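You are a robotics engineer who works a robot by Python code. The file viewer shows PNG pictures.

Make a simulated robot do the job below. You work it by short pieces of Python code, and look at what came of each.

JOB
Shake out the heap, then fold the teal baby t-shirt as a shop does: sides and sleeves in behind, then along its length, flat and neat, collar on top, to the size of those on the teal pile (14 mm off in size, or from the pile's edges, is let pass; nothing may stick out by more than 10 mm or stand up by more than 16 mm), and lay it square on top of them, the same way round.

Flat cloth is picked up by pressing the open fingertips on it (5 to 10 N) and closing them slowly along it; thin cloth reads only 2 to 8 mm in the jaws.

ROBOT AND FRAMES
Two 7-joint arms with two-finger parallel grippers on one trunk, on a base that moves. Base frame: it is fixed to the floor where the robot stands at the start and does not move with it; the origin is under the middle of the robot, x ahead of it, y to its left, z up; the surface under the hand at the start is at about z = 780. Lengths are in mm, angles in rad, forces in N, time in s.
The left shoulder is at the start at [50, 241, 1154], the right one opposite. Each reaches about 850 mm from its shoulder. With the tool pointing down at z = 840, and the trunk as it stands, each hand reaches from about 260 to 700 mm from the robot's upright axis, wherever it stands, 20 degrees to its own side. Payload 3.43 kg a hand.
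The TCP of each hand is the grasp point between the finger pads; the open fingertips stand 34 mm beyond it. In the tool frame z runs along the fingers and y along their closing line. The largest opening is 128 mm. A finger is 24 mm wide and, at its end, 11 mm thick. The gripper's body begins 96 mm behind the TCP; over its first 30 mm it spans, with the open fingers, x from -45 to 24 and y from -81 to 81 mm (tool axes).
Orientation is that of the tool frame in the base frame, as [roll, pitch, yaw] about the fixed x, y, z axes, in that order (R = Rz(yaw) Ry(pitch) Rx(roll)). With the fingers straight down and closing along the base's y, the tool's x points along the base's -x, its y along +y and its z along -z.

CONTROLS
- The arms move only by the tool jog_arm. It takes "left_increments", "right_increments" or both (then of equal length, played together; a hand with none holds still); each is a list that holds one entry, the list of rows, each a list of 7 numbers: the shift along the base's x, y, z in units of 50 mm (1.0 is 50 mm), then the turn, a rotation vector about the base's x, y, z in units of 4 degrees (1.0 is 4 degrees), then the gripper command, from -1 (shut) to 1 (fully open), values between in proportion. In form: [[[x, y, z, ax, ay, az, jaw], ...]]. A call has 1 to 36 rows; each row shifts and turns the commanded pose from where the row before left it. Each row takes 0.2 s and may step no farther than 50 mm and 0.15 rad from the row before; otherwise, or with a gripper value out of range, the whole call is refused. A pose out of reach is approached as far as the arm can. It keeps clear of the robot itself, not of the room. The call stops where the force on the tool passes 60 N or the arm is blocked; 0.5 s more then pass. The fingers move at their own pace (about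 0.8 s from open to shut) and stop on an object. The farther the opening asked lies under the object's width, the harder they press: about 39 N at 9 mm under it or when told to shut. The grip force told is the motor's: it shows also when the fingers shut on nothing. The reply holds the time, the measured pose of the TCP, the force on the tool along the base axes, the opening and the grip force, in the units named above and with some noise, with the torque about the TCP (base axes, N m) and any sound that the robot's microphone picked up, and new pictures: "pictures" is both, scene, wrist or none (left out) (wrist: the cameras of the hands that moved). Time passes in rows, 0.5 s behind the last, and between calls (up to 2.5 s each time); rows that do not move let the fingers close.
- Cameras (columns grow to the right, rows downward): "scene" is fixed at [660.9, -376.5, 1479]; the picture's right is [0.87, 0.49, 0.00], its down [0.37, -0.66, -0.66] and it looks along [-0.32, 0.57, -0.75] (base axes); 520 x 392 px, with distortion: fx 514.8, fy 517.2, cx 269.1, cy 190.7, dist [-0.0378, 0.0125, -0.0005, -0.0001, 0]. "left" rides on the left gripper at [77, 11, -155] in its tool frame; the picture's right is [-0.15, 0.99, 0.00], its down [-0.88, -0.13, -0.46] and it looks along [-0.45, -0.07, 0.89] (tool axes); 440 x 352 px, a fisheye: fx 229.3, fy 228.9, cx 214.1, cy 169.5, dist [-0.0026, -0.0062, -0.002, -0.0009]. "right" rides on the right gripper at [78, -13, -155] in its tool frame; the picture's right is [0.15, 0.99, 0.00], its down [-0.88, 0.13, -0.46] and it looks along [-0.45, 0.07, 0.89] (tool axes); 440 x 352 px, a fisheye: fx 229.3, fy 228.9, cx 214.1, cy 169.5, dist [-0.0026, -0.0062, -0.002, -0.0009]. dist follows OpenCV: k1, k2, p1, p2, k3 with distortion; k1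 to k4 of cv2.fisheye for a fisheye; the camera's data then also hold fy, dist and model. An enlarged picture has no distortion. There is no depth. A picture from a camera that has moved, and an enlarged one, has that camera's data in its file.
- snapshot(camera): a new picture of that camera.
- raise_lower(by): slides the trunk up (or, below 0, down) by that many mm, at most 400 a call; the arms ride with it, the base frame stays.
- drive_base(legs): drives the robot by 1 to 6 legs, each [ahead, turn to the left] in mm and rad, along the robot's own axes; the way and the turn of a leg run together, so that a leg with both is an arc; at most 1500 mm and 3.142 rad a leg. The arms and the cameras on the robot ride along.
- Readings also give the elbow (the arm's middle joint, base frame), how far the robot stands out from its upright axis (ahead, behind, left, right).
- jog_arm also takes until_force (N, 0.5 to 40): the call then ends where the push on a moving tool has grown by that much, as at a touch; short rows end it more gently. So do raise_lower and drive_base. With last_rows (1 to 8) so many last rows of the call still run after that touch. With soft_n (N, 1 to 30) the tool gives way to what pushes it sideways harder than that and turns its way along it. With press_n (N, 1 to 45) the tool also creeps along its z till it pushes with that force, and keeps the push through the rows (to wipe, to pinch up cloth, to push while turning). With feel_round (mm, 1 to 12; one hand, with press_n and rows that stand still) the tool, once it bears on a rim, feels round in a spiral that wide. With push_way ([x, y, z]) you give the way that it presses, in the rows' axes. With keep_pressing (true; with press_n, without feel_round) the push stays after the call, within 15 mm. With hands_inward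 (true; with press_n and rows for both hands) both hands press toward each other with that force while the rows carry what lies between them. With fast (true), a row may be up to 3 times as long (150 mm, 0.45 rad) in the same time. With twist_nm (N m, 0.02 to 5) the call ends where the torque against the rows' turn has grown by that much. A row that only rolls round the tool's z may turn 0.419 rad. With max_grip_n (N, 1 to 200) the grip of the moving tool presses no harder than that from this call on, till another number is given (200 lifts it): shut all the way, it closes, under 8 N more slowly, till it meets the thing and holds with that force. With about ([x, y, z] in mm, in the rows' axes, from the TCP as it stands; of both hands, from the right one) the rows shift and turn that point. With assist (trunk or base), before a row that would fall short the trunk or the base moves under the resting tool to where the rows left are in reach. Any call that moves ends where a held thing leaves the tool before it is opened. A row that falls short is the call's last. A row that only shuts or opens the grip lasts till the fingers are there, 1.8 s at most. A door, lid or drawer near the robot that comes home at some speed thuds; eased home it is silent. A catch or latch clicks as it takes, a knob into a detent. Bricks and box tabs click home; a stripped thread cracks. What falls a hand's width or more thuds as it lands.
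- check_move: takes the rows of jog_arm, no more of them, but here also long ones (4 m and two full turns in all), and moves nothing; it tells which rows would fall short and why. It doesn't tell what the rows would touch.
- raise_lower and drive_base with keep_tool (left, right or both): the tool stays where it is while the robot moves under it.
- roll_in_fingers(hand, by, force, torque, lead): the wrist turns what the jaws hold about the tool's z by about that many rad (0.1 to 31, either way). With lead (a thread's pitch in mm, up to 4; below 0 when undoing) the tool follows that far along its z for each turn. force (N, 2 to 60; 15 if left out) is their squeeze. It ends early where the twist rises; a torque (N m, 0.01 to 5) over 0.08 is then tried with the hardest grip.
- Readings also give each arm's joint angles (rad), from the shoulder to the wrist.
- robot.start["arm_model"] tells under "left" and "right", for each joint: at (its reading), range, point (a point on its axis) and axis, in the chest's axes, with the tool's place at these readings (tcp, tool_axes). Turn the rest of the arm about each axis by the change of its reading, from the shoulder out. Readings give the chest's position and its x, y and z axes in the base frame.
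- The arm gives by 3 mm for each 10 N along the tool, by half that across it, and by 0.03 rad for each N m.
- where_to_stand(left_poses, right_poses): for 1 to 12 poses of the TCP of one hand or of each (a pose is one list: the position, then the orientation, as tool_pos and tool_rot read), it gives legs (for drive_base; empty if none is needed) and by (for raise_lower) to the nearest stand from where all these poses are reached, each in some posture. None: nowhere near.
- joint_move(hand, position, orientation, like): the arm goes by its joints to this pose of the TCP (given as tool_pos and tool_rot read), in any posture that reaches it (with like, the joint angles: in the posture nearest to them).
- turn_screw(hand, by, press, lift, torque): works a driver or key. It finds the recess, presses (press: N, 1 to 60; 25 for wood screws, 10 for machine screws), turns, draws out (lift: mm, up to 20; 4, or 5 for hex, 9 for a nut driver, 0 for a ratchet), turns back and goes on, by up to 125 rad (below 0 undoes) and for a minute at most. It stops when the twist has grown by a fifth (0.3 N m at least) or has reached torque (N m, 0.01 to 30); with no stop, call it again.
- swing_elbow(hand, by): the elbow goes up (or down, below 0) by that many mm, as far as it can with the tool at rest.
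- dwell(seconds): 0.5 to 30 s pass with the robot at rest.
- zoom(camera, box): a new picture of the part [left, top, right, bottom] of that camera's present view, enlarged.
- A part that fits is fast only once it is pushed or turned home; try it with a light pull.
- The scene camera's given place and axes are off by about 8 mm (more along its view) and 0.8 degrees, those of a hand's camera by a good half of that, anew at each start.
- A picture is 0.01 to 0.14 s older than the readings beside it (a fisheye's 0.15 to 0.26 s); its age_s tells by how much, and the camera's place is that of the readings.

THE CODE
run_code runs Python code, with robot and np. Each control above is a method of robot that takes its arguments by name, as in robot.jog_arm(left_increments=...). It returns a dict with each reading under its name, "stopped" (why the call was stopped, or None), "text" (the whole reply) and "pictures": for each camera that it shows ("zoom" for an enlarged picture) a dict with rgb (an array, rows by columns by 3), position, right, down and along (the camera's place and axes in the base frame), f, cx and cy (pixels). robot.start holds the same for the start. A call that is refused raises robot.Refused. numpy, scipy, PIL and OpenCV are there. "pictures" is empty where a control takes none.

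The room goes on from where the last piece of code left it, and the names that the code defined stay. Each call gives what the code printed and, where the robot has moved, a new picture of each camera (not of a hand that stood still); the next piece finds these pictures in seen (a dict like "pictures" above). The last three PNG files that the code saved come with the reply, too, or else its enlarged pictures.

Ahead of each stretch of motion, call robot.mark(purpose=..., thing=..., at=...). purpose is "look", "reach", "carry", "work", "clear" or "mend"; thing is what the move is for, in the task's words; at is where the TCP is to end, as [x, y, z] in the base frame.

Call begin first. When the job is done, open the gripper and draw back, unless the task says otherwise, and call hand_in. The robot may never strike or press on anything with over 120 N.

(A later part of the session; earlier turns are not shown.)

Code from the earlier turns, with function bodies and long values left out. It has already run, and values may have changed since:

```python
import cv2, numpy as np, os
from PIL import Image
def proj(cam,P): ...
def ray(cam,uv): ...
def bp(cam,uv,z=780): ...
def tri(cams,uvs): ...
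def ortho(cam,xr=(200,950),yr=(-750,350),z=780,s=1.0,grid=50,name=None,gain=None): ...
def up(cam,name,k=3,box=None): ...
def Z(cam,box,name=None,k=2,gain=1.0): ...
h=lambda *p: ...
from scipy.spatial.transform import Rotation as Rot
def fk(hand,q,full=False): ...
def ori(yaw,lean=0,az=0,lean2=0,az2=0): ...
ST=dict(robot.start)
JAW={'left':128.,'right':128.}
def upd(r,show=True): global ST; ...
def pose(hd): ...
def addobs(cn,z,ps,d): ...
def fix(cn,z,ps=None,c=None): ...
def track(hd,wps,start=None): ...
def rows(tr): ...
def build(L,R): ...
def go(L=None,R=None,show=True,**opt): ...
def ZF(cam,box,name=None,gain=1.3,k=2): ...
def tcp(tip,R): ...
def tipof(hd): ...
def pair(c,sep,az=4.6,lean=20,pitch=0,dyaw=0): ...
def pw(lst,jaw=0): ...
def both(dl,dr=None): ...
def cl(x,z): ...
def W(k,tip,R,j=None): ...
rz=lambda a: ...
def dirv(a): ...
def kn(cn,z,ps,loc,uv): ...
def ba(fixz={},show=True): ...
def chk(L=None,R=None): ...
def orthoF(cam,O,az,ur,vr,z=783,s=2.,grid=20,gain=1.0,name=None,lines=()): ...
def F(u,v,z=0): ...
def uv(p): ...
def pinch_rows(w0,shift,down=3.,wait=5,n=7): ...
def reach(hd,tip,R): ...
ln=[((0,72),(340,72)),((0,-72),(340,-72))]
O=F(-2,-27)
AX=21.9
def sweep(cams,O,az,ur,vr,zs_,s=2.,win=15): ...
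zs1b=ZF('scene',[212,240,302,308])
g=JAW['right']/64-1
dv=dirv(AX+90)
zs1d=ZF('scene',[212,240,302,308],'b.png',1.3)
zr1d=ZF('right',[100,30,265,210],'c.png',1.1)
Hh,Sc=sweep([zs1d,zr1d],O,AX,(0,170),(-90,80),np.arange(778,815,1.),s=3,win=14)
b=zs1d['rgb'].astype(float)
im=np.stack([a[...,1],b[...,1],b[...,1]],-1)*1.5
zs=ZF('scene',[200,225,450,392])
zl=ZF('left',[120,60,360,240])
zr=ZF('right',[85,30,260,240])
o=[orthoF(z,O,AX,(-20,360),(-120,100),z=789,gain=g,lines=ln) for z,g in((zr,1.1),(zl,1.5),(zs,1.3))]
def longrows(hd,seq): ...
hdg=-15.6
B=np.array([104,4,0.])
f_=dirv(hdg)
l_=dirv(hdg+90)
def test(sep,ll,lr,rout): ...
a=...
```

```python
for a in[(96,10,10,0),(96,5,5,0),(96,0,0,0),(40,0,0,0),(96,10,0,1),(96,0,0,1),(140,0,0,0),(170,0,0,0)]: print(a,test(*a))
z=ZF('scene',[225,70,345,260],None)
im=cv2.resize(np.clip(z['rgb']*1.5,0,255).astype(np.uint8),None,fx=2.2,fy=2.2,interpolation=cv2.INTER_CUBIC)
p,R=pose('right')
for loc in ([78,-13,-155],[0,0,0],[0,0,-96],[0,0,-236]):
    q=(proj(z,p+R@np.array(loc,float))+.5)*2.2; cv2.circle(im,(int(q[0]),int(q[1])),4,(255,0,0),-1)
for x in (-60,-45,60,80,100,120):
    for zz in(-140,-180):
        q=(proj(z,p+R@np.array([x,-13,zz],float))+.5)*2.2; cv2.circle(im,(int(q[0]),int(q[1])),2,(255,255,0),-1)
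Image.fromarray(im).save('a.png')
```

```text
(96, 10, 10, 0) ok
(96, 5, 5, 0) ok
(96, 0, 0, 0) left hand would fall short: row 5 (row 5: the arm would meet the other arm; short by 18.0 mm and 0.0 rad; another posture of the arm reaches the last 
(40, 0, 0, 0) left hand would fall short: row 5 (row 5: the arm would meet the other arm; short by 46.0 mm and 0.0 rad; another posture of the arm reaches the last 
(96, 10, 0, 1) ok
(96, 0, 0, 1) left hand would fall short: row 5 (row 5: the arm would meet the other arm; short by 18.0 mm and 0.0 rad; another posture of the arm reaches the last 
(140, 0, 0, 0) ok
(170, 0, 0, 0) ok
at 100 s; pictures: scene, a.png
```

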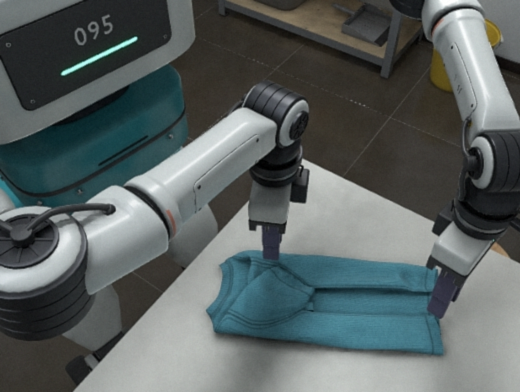

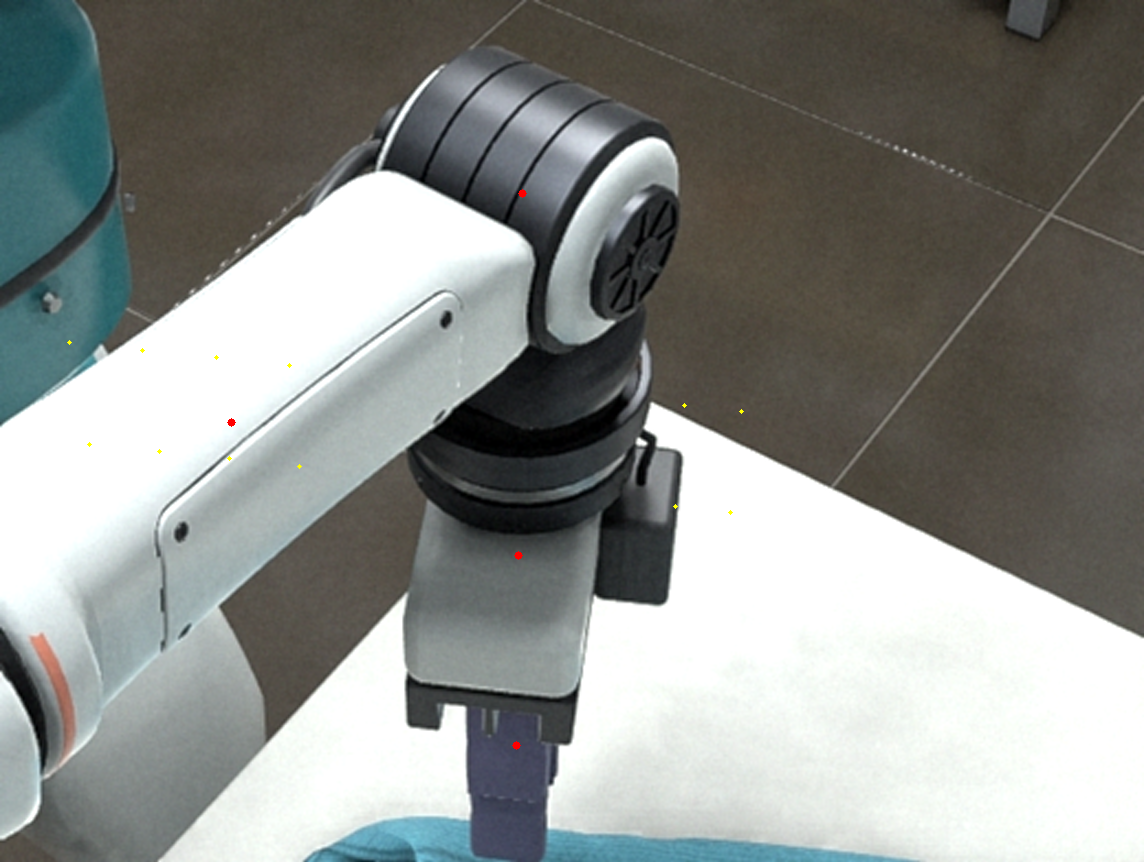

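```python
robot.mark(purpose='reach',thing='hem of the teal baby t-shirt',at=F(337,50,817).tolist())
r=upd(robot.drive_base(legs=[[0,0.36]])); print(ST['chest position'],ST['robot x, y, heading'])
def oL(az,pitch=0,lean=16): return ori(az+90,lean,az+90,pitch,az+180)
def oR(az,pitch=0,lean=0): return ori(az+90,lean,az-90,pitch,az+180)
L=[W(8,F(330,120,865),ori(150,10,AX+90),34),W(17,F(337,62,845),oL(AX),38),W(22,F(337,50,812),oL(AX),38)]
R=[W(5,[465,60,880],ori(-5),26),W(9,[520,0,890],ori(-70),32),W(13,[590,-25,885],ori(-140),38),W(17,[670,-15,860],ori(-210),38),W(22,F(337,-48,812),oR(AX),38)]
chk(L,R)
```

```text
t 101.3 stopped: None
  left [644.3 266.2 858.4] [176.6  -2.7   7.8] F [-2.4, 1.3, 1.6] w 25.7 g 0.2 q [1.553, 0.623, -1.74, 1.339, -1.531, 1.318, 0.759]
  right [421.3 137.5 863.2] [ 179.3    0.  -137. ] F [-0.9, 0.3, -1.7] w 20.0 g 0.2 q [1.503, -0.086, -1.682, 1.634, -1.637, 1.459, -2.077]
[104.3, 3.5, 1153.8] [103.3, 1.3, 0.088]
left_increments 22 max step 16.3 max turn 0.11
right_increments 22 max step 26.9 max turn 0.355
every row is in reach
at 101 s; pictures: scene, right, left
```

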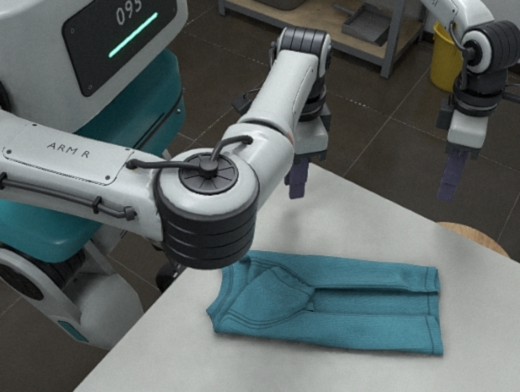

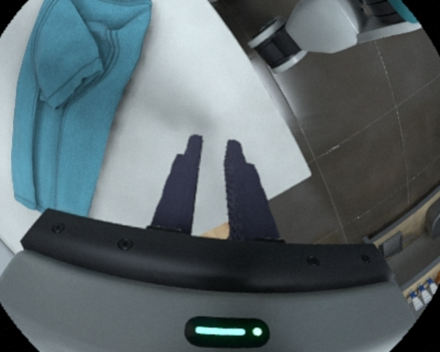

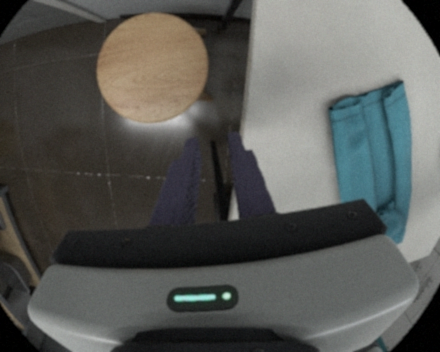

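```python
zs=ZF('scene',[200,225,450,392]); zl=ZF('left',[320,70,425,255]); zr=ZF('right',[5,0,160,225])
o=[orthoF(z,O,AX,(-20,360),(-110,100),z=788,gain=g,lines=ln) for z,g in((zr,1.1),(zl,1.5),(zs,1.3))]
Image.fromarray(np.hstack(o)).save('a.png')
zh_=ZF('left',[322,65,412,135],'b.png',1.5)
r=go(L,R,fast=True)
```

```text
t 106.0 stopped: None
  left [677.8 121.4 844.2] [-180.   -16.1  -67.8] F [-3.6, 2.1, 3.5] w 37.8 g 0.1 q [1.436, 0.358, -1.618, 1.166, -1.518, 1.183, -0.49]
  right [716.8  21.7 846. ] [180.    0.2 -68.1] F [1.2, 1.4, -2.2] w 38.3 g 0.1 q [1.461, -0.112, -1.644, 0.475, -1.562, 1.445, 1.868]
at 106 s; pictures: scene, right, left, a.png, b.png
```

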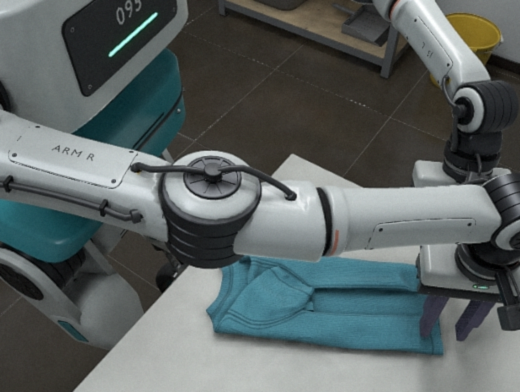

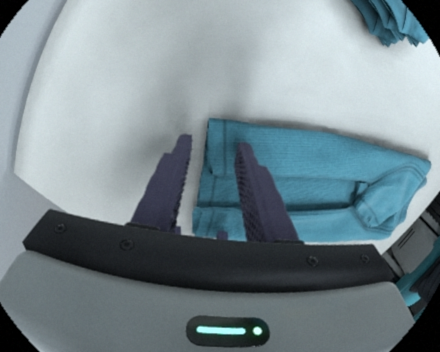

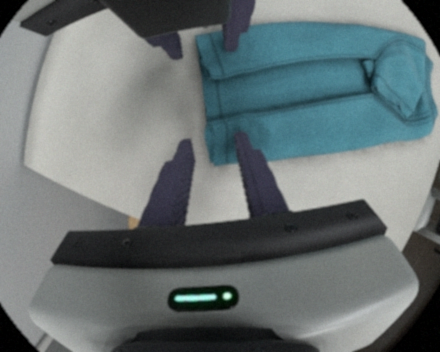

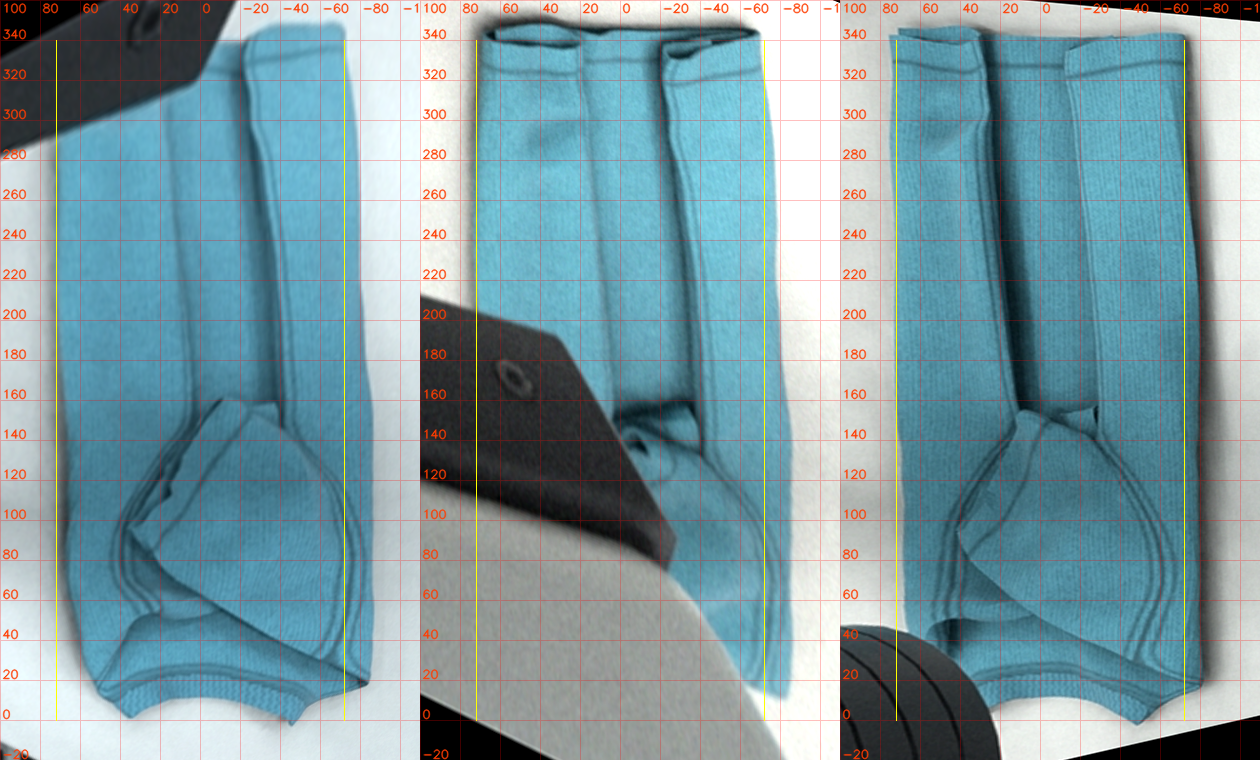

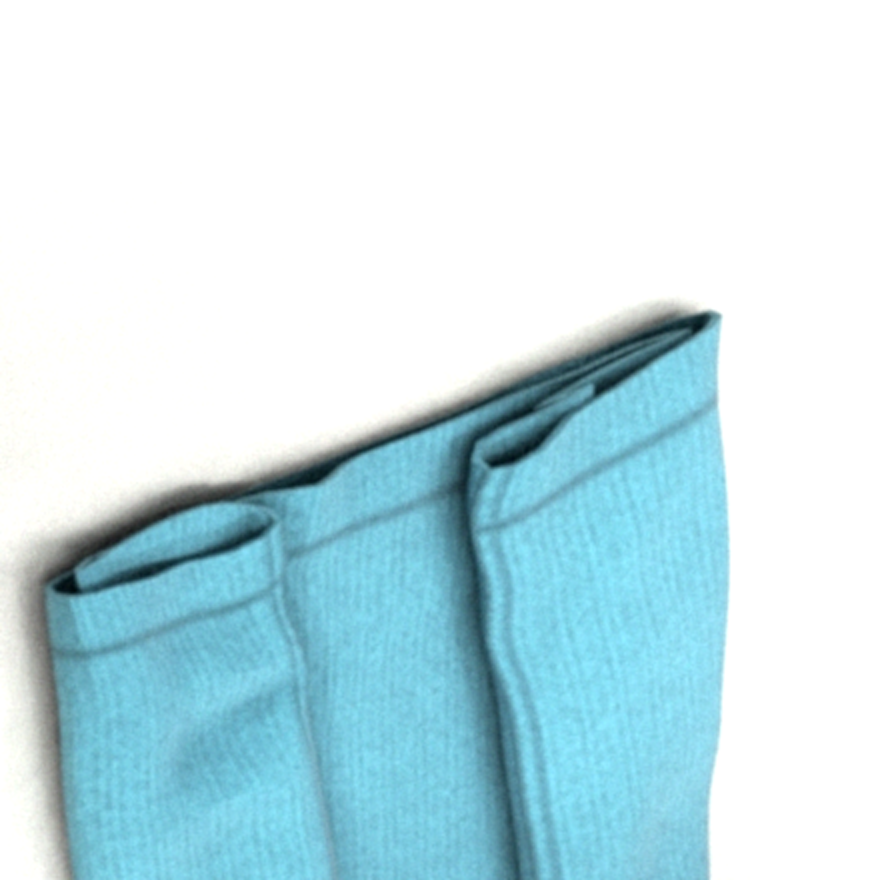

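```python
L=[W(3,F(337,51,792),oL(AX),38)]; R=[W(3,F(335,-49,789),oR(AX),38)]
r=go(L,R)
zl3=ZF('left',[140,70,290,220],'a.png',1.5); zr3=ZF('right',[140,70,290,220],'b.png',1.1)
print(uv(tipof('left')),uv(tipof('right')))
```

```text
t 107.0 stopped: None
  left [677.6 122.8 824.9] [-179.9  -16.1  -68.3] F [-3.9, 0.5, 2.3] w 37.8 g 0.1 q [1.403, 0.351, -1.627, 1.143, -1.531, 1.155, -0.517]
  right [717.2  20.6 822.8] [-179.9   -0.3  -68. ] F [0.4, 2.4, -2.7] w 38.5 g 0.0 q [1.422, -0.138, -1.66, 0.422, -1.576, 1.408, 1.843]
[337.5  51.6 792.2] [336.1 -48.8 788.8]
at 107 s; pictures: scene, right, left, a.png, b.png
```

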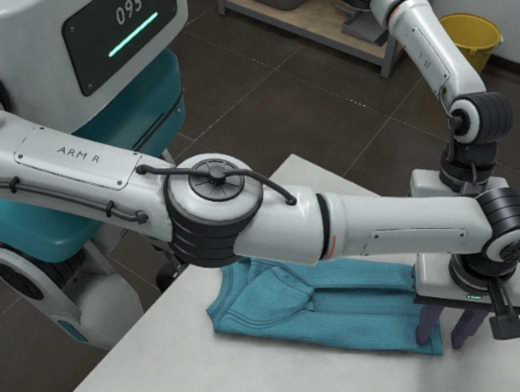

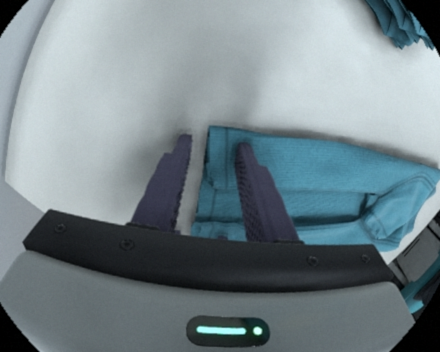

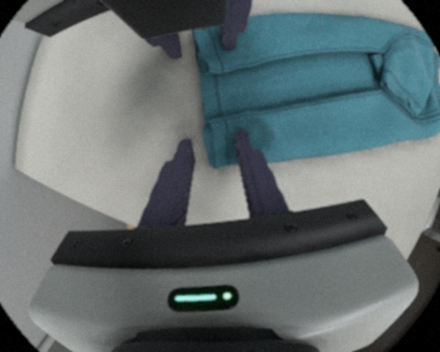

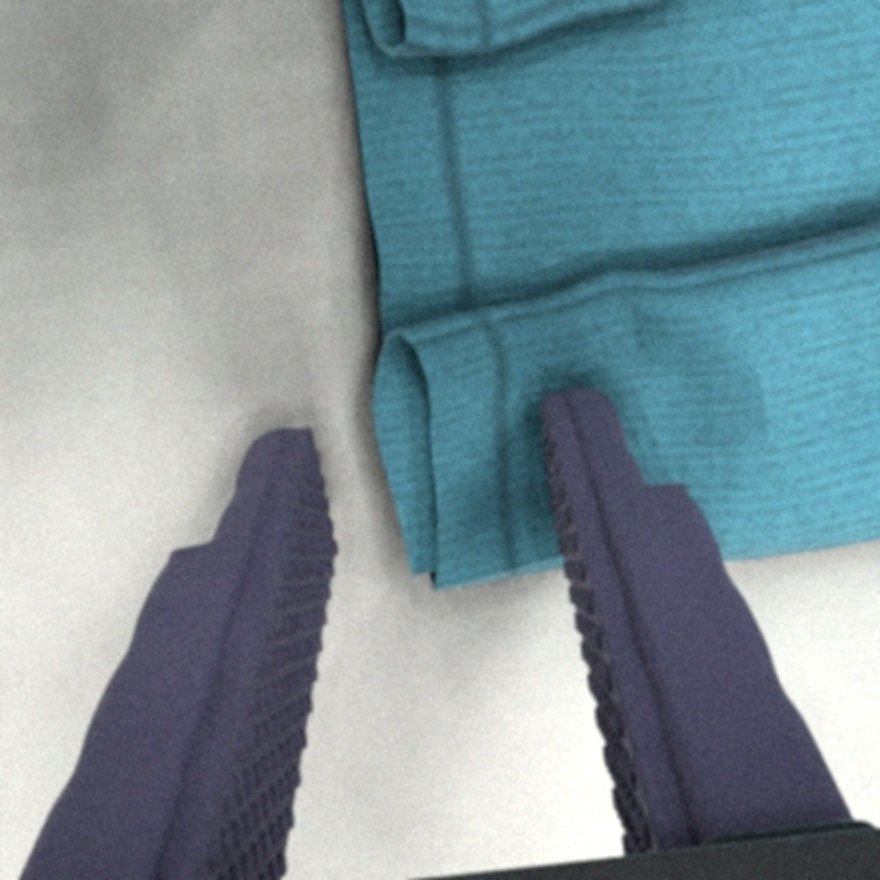

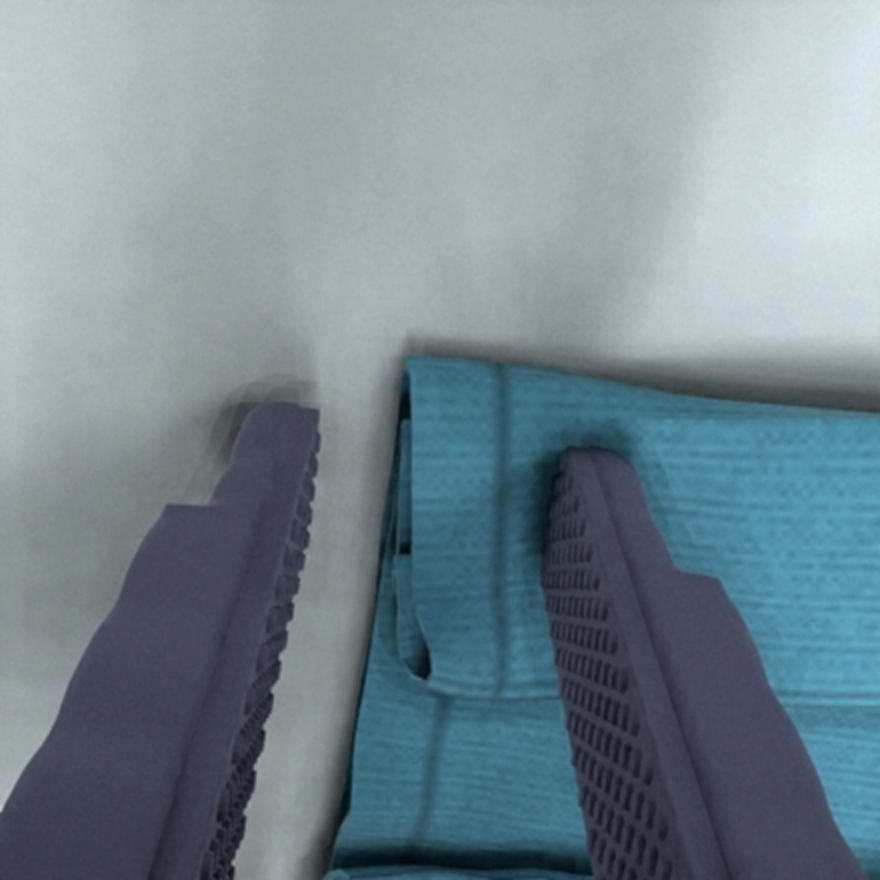

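```python
r=upd(robot.jog_arm(left_increments=[pinch_rows(38,-dirv(AX)*17,down=5,wait=4)],right_increments=[pinch_rows(38,-dirv(AX)*17,down=5,wait=4)],press_n=8)); JAW['right']=0; JAW['left']=0
zl3=ZF('left',[140,30,290,200],'a.png',1.5); zr3=ZF('right',[140,90,290,240],'b.png',1.1); zs3=ZF('scene',[390,290,470,370],'c.png',1.4)
print(uv(tipof('left')),uv(tipof('right')))
```

```text
t 110.1 stopped: None
  left [662.2 113.6 819.5] [-179.8  -16.1  -68.4] F [-2.3, 1.0, 7.2] w 2.6 g 33.7 q [1.396, 0.368, -1.641, 1.22, -1.559, 1.134, -0.452]
  right [702.7  15.  818.4] [-179.8    0.   -68.1] F [4.5, 2.5, 7.8] w 3.5 g 39.2 q [1.421, -0.026, -1.669, 0.646, -1.587, 1.393, 1.96]
[319.8  48.8 786.8] [320.6 -48.4 784.4]
at 110 s; pictures: scene, right, left, a.png, b.png, c.png
```

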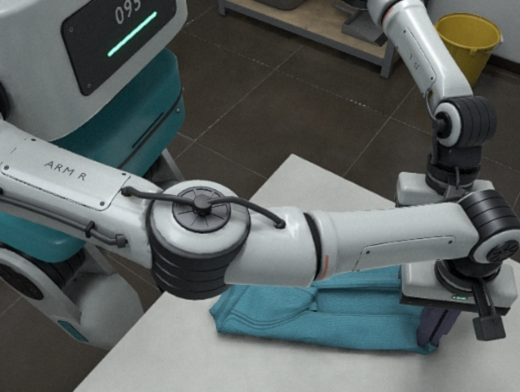

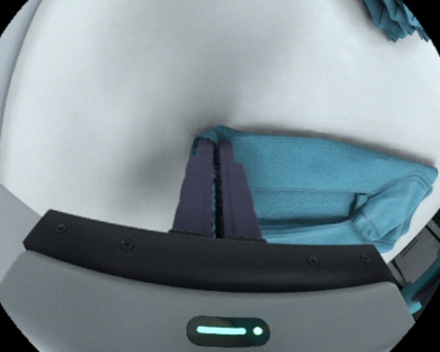

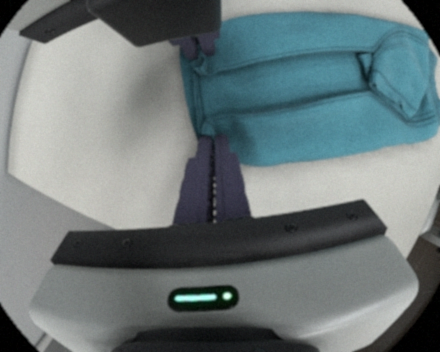

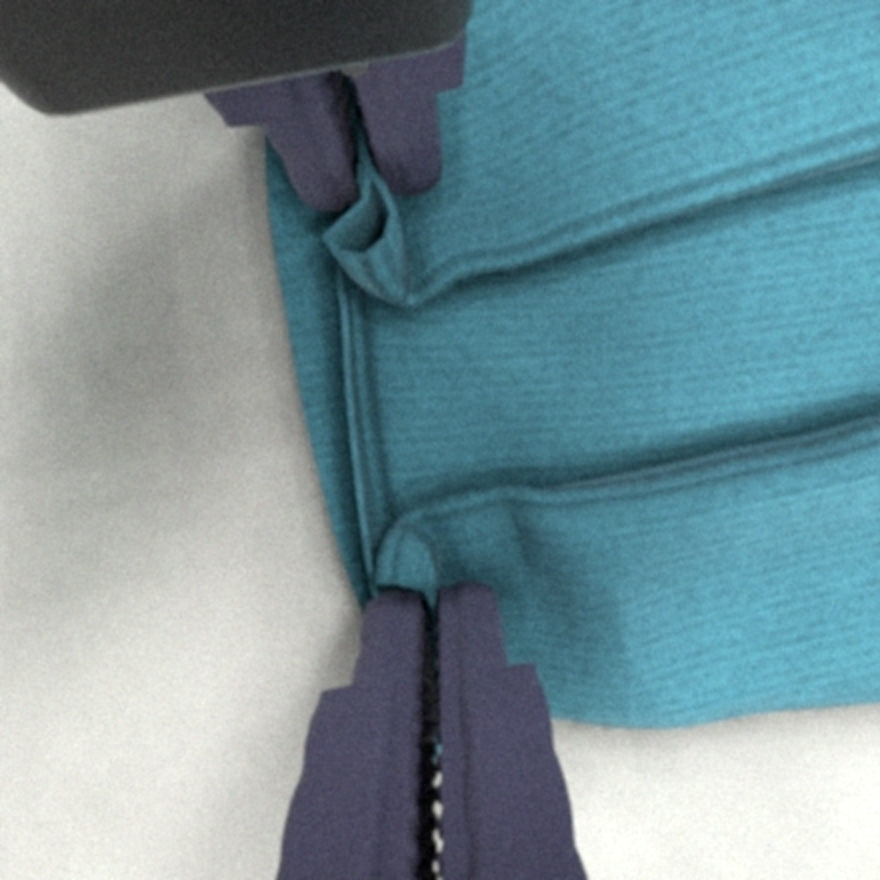

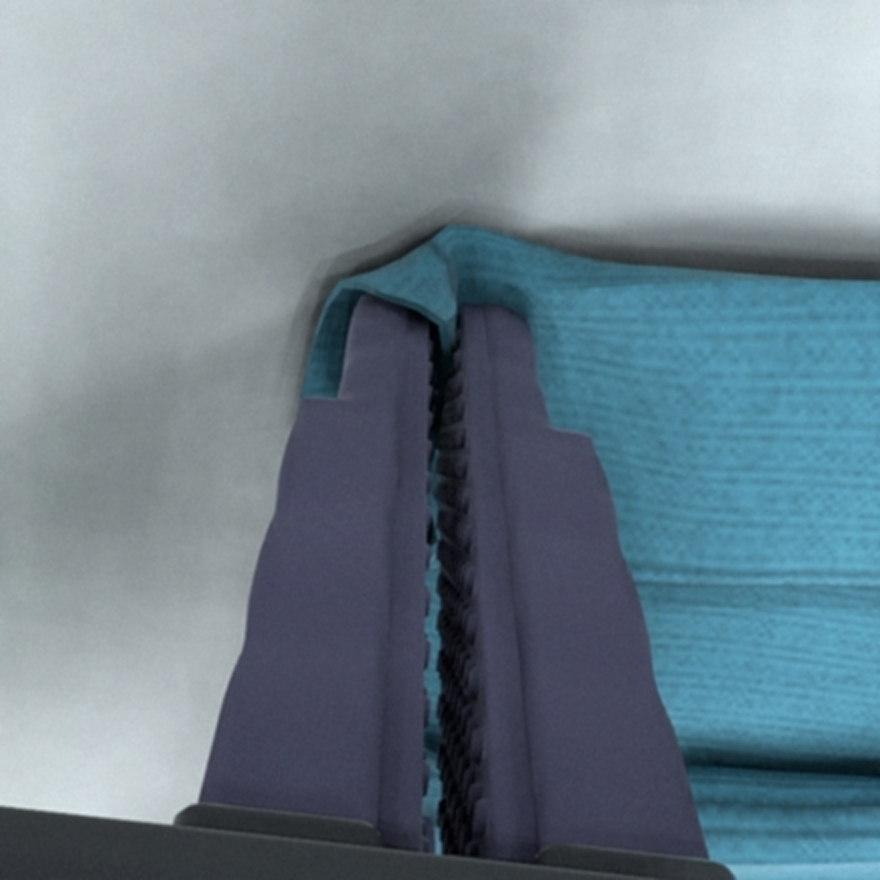

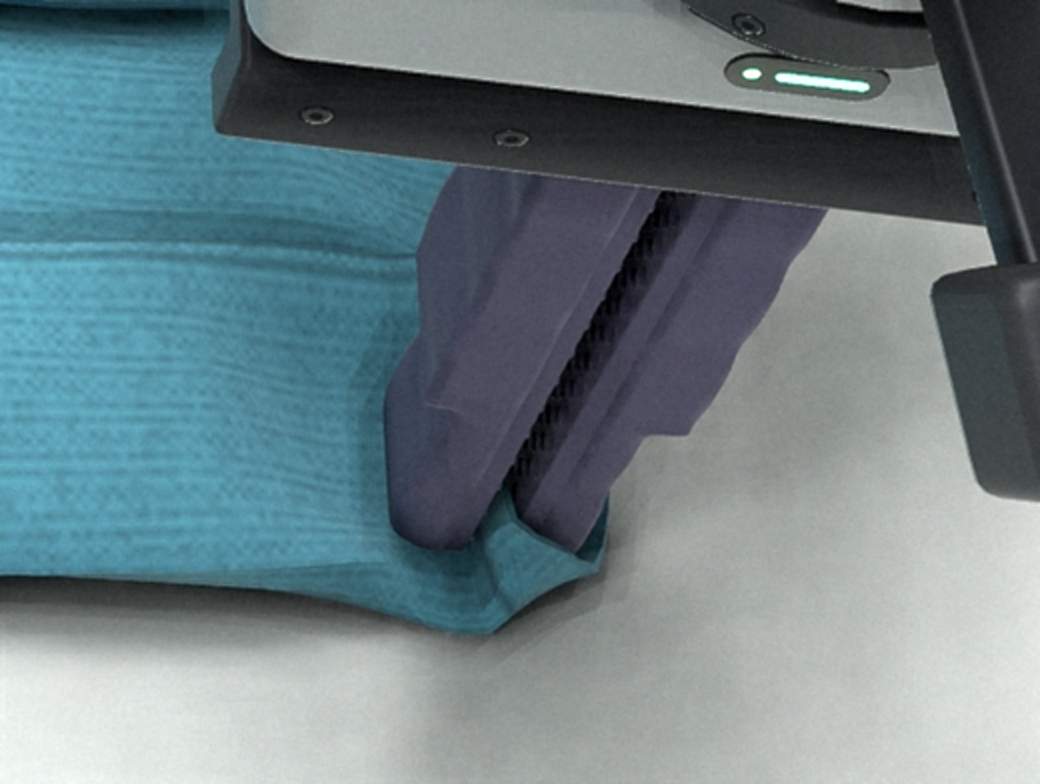

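```python
L=[];R=[]
for i,k in enumerate([4,8,12,16,20,25]):
    f=(i+1)/6; th=np.pi*f; u=179+141*np.cos(th); z=786+103*np.sin(th)+30*f; dv=-7*(320-u)/282
    L.append(W(k,F(u,49+dv,z+1),oL(AX,0),0)); R.append(W(k,F(u,-48.5+dv,z),oR(AX,0),0))
if chk(L,R):
    robot.mark(purpose='work',thing='fold the teal baby t-shirt along its length',at=R[-1][1].tolist())
    r=go(L,R)
```

```text
left_increments 25 max step 19.7 max turn 0.002
right_increments 25 max step 20.2 max turn 0.001
every row is in reach
t 115.4 stopped: None
  left [403.3   3.3 845.5] [179.6 -15.7 -68.1] F [-2.6, 0.3, 1.9] w 2.6 g 33.2 q [1.463, 0.335, -1.768, 2.171, -1.943, 1.208, 0.62]
  right [441.4 -98.4 842.8] [179.8  -0.2 -68.1] F [1.9, 2.4, -3.7] w 3.5 g 38.6 q [1.484, 0.702, -1.754, 2.218, -1.768, 1.426, 2.815]
at 116 s; pictures: scene, right, left
```

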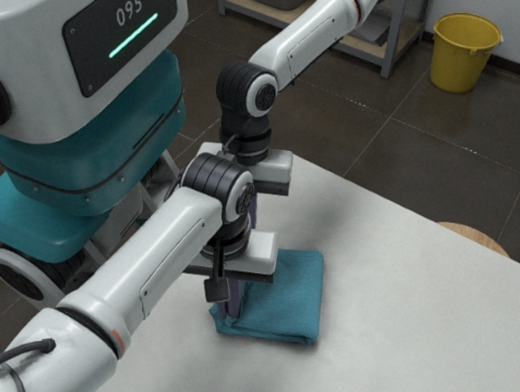

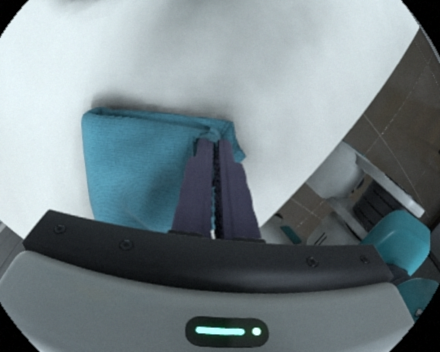

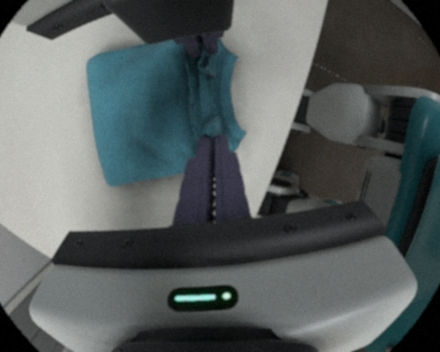

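```python
zl=ZF('left',[80,25,255,195],'a.png',1.5); zr=ZF('right',[70,90,260,240]); zs=ZF('scene',[200,240,335,350],'b.png',1.4)
o=[orthoF(z,O,AX,(-30,200),(-110,100),z=zz,s=2.5,gain=g,lines=ln) for z,g,zz in((zr,1.1,795),(zl,1.5,795),(zs,1.3,795))]
Image.fromarray(np.hstack(o)).save('c.png'); print(uv(zr['position']),uv(zl['position']),uv(tipof('left')),uv(tipof('right')))
```

```text
[  47.8 -130.8  993.2] [  27.    20.6 1021.5] [ 38.1  43.2 812.8] [ 35.7 -56.3 808.8]
at 116 s; pictures: a.png, b.png, c.png
```

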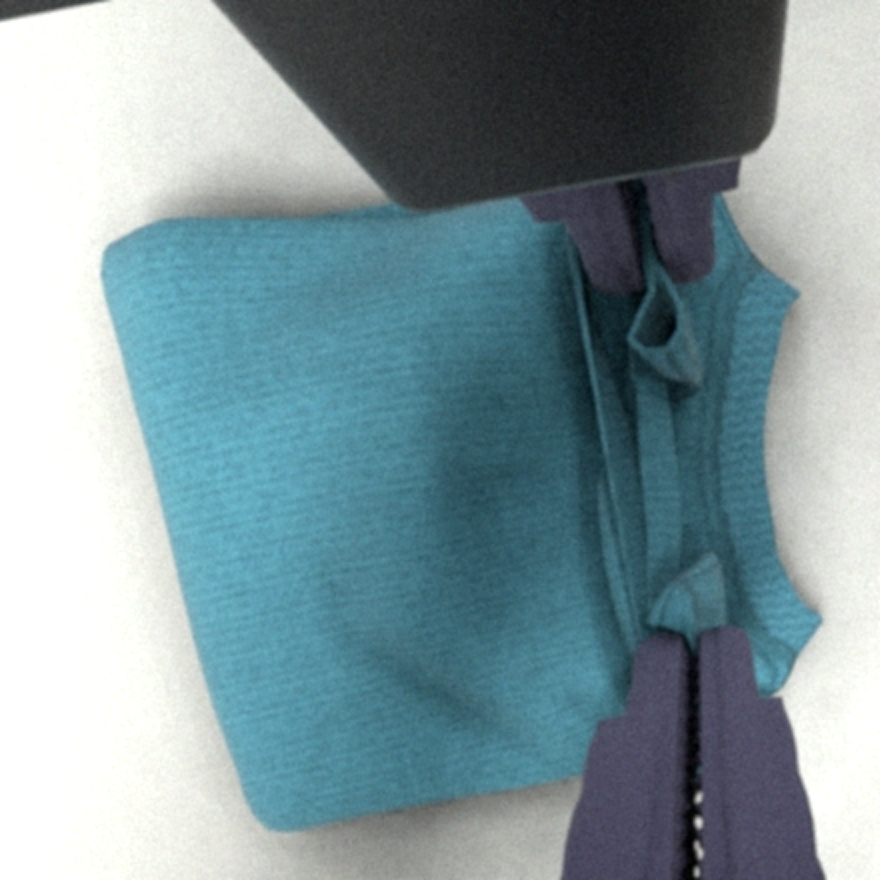

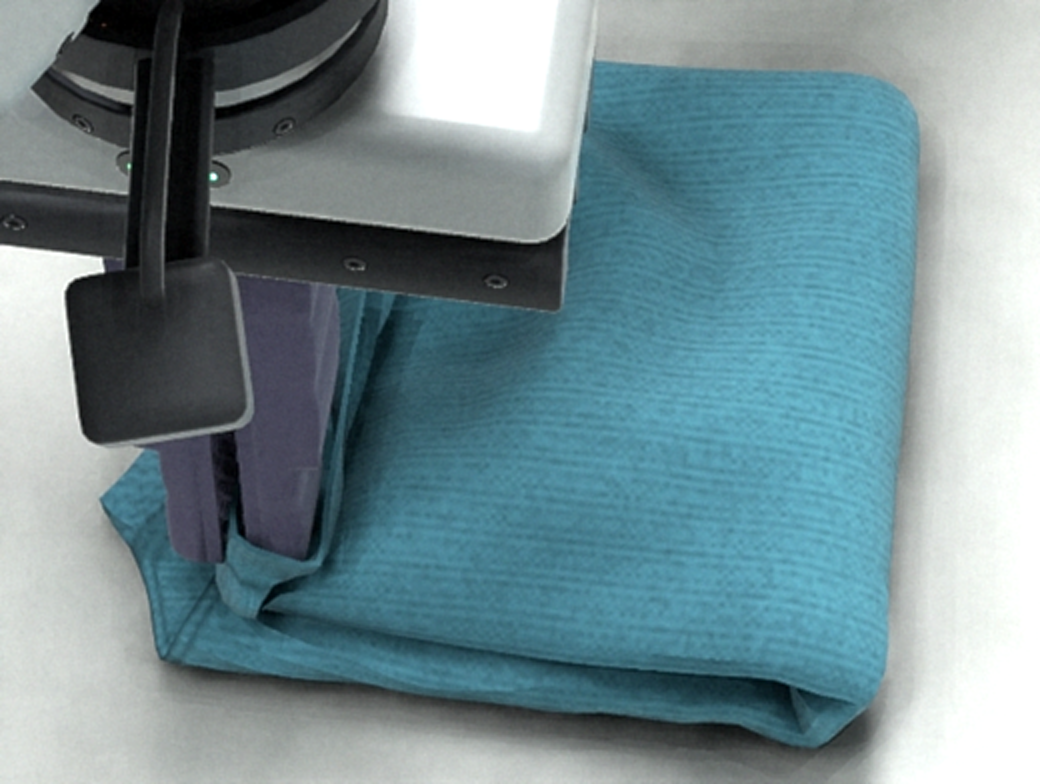

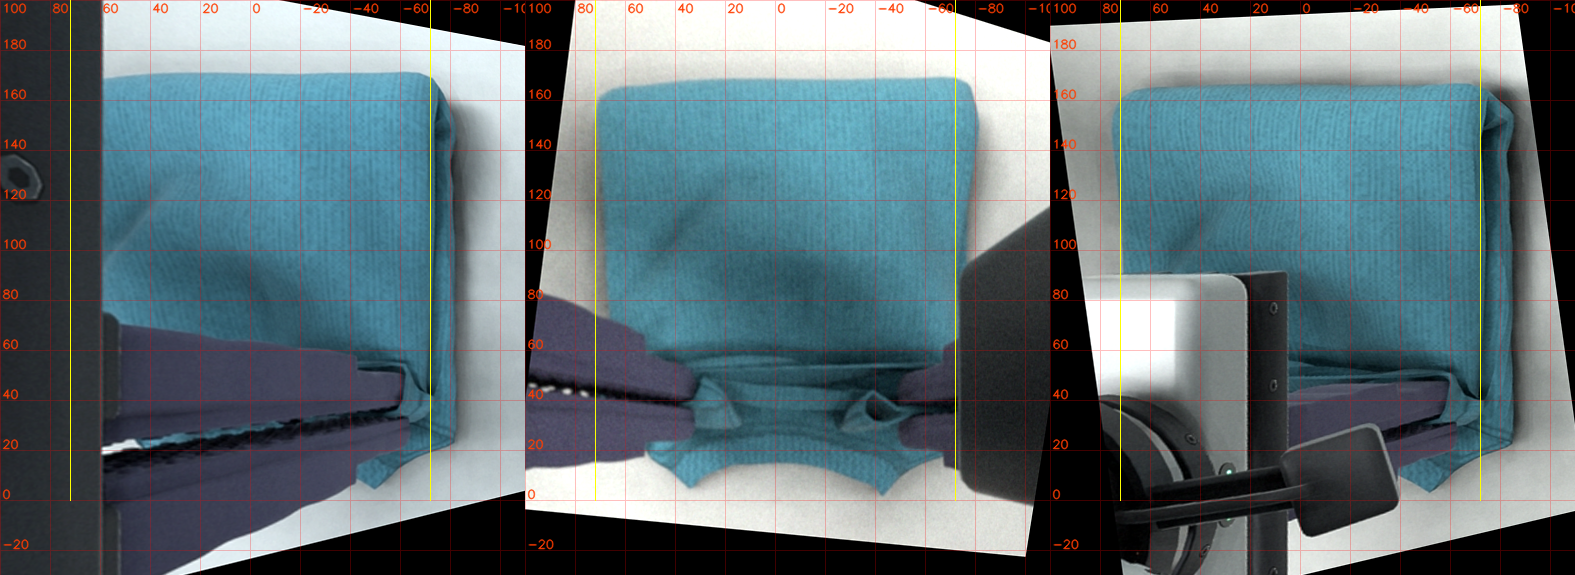

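```python
L=[W(3,F(28,43.2,816),oL(AX),22),W(6,F(6,43.5,815),oL(AX),22),W(10,F(6,49,865),oL(AX,0,12),36)]
R=[W(3,F(26,-56.3,813),oR(AX),22),W(6,F(4,-56.5,812),oR(AX),22),W(10,F(6,-61,865),oR(AX,0,2),36)]
if chk(L,R):
    robot.mark(purpose='clear',thing='hem of the teal baby t-shirt',at=R[-1][1].tolist())
    r=go(L,R)
    zl=ZF('left',[70,30,255,215],'a.png',1.5); zr=ZF('right',[70,90,260,240],'b.png',1.1); zs=ZF('scene',[200,240,335,350],'c.png',1.4)
```

```text
left_increments 10 max step 17.4 max turn 0.024
right_increments 10 max step 18.3 max turn 0.012
every row is in reach
t 118.0 stopped: None
  left [371.7  -4.9 898.6] [179.9 -12.1 -68.1] F [-4.0, 1.2, 2.0] w 35.6 g 0.0 q [1.566, 0.243, -1.656, 2.232, -1.768, 1.346, 0.735]
  right [ 416.2 -115.1  899.2] [179.8   1.9 -68.1] F [1.8, 1.5, -4.9] w 35.6 g 0.1 q [1.569, 0.813, -1.642, 2.363, -1.611, 1.489, 2.829]
at 118 s; pictures: scene, right, left, a.png, b.png, c.png
```

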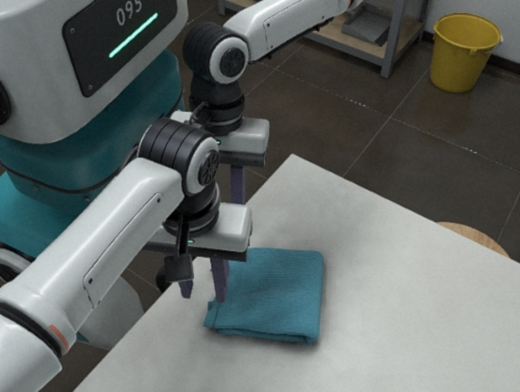

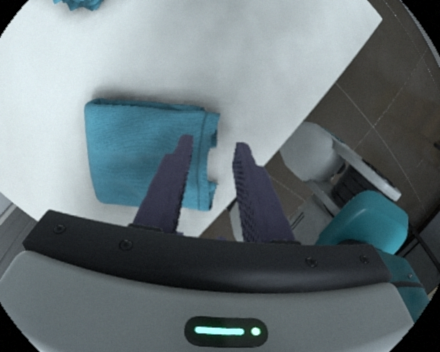

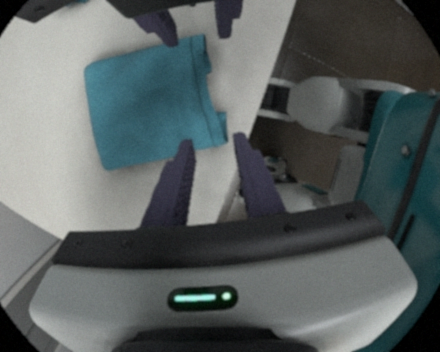

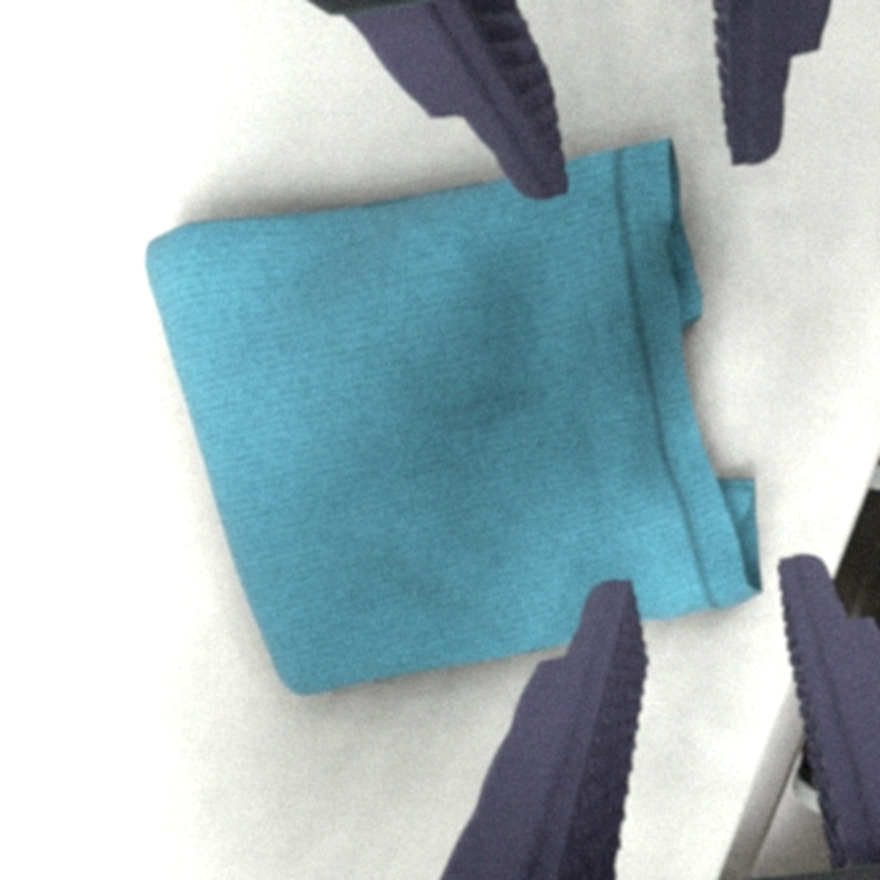

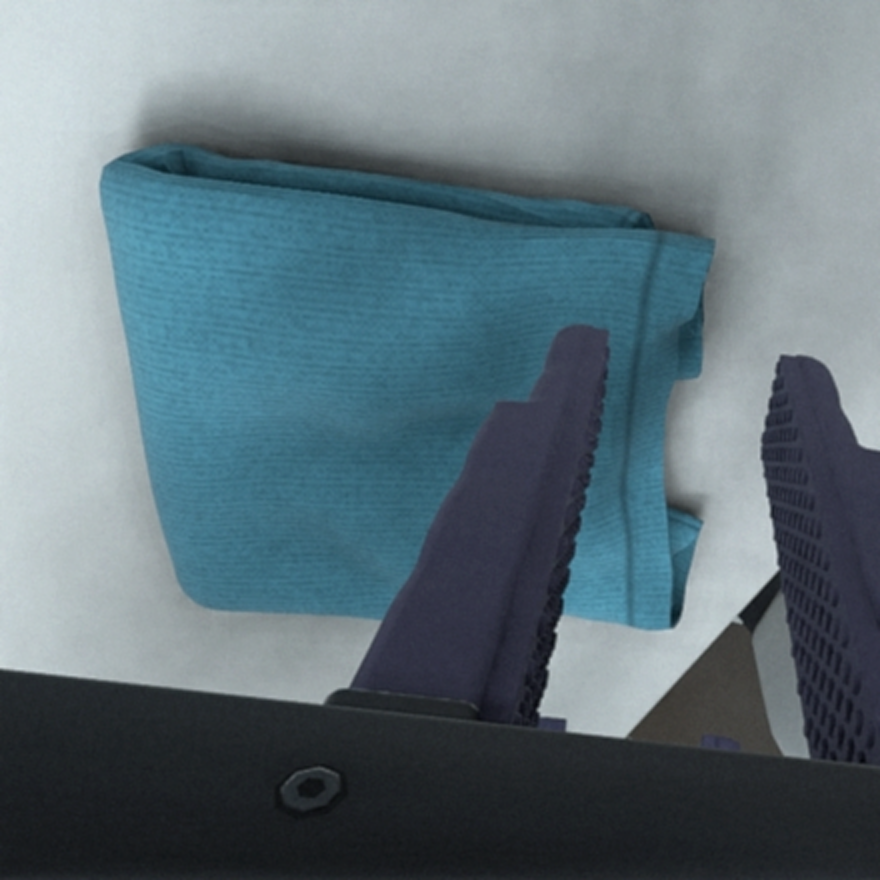

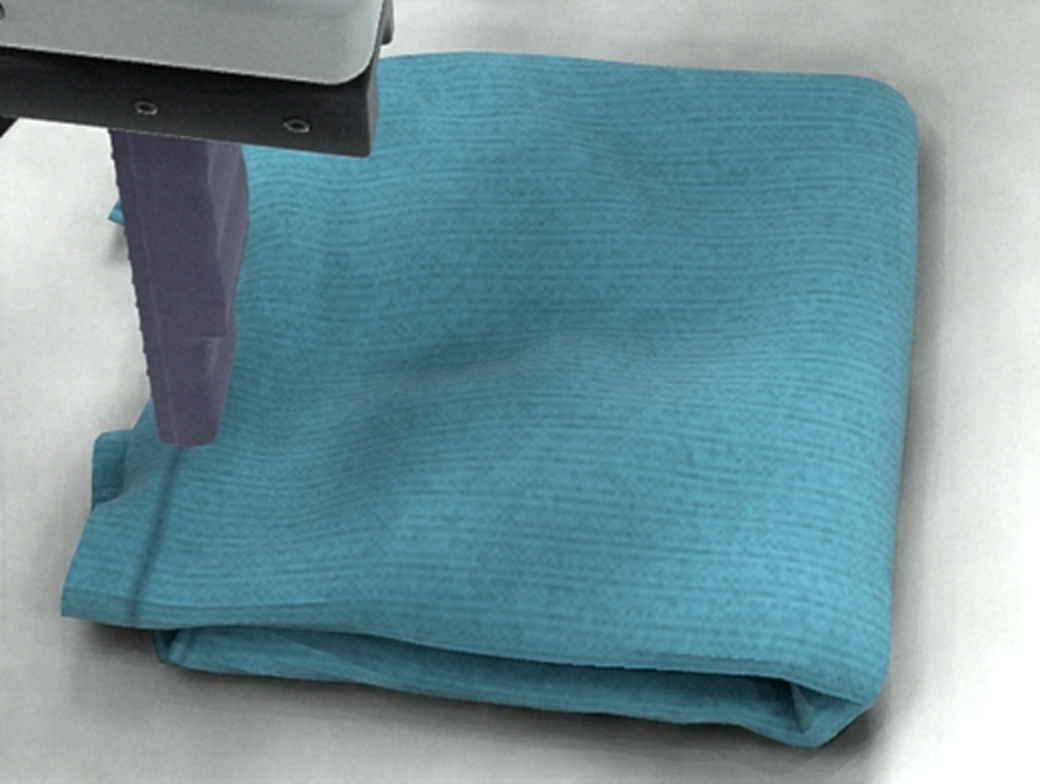

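```python
o=[orthoF(z,O,AX,(-30,200),(-110,100),z=zz,s=2.5,gain=g,lines=ln) for z,g,zz in((zr,1.1,800),(zl,1.5,800),(zs,1.3,800))]
Image.fromarray(np.hstack(o)).save('a.png')
print('hem R',(lambda t:(uv(t[0]),t[1]))(tri([zl,zr,zs],[h(672,138),h(715,240),h(62,612)])))
print('flap R',(lambda t:(uv(t[0]),t[1]))(tri([zl,zr,zs],[h(702,318),h(701,376),h(97,435)])))
print('flap L',(lambda t:(uv(t[0]),t[1]))(tri([zl,zr,zs],[h(755,479),h(703,521),h(108,219)])))
print('hem L',(lambda t:(uv(t[0]),t[1]))(tri([zl,zr],[h(761,591),h(678,626)])))
print('shoulder R',(lambda t:(uv(t[0]),t[1]))(tri([zr,zs],[h(645,212),h(160,659)])))
Hh,Sc=sweep([zs,zr,zl],O,AX,(-10,170),(-90,80),np.arange(785,830,1.),s=3,win=14)
print(np.where(Sc>.3,Hh-781,-9)[15::30,15::30].astype(int))
```

```text
hem R (array([  1.6, -79.7, 800.3]), [np.float64(0.9327026180736505), np.float64(0.9044534892784541), np.float64(0.4877103251733886)])
flap R (array([ -1.4, -33.1, 787.4]), [np.float64(0.5248675749224746), np.float64(0.38650478337130745), np.float64(0.8974058274530283)])
flap L (array([-10.8,  19.3, 787.7]), [np.float64(0.761389277341271), np.float64(1.0870372019067591), np.float64(0.47738778933422876)])
hem L (array([ -7.7,  55.3, 800.8]), [np.float64(1.2137048783245545), np.float64(1.2137048783245665)])
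shoulder R (array([ 21.9, -81.4, 788.4]), [np.float64(0.7053445763219018), np.float64(0.7053445763218411)])
[[21 20 12 14 15 16 17 17 17 17 17 18 18 18 18 19 19]
 [22 22 26 27 43 43 37 30 -9 18 34 34 26 26 21 19  9]
 [22 22 31 31 28 42 30 30 32 16  5 27 34 34 33 23  8]
 [20 32 32 27 26 28 28 27 29 24 25 36 34 46 45 22  4]
 [19 29 27 26 25 26 27 26 26 25 25 25 27 31 27 21  7]
 [19 26 27 30 28  6 10 26 26  4 26  6 10 26 19 19  7]
 [17 27 26 28 28  6 10 14 25  7  6 30 10 26 18 18  5]
 [-9 28 29 32 32 15  5 24 24  8 32 10 10 13 17 17  4]
 [-9 -9 24 -9 -9 28 10 24 23 12 13 14 13 13 13 17  4]
 [-9 -9 26 27 27 27 27 12 22 23 29 13 13 34 12 17  5]
 [-9 40 40 26 27 26 -9 -9 22 -9 -9 28 30 31 14 18  5]
 [40 40  6 25 25 -9 -9 -9 -9 16 21 22 -9 27 15 18  4]
 [-9  4  9 -9 -9 -9 -9 17 16 16 -9 -9 38 42 11 11  4]
 [-9  4  8 16 -9 -9 47 -9 -9 -9 -9 17 -9  9 10 17  4]
 [-9  4 13 -9 -9 -9 -9 39 -9  4  4  8 22 25 25 14 14]
 [-9 -9 48 -9 -9 -9 44 47  4  4  4  4 22 24 25 24 14]
 [-9 18 47  6 -9 38 38 -9 31 37  4  6 15 19 17 14  9]
 [ 4 10  4  4  4 41 14  8 20  4  7  7 14 15 16 15  8]]
at 118 s; pictures: a.png
```

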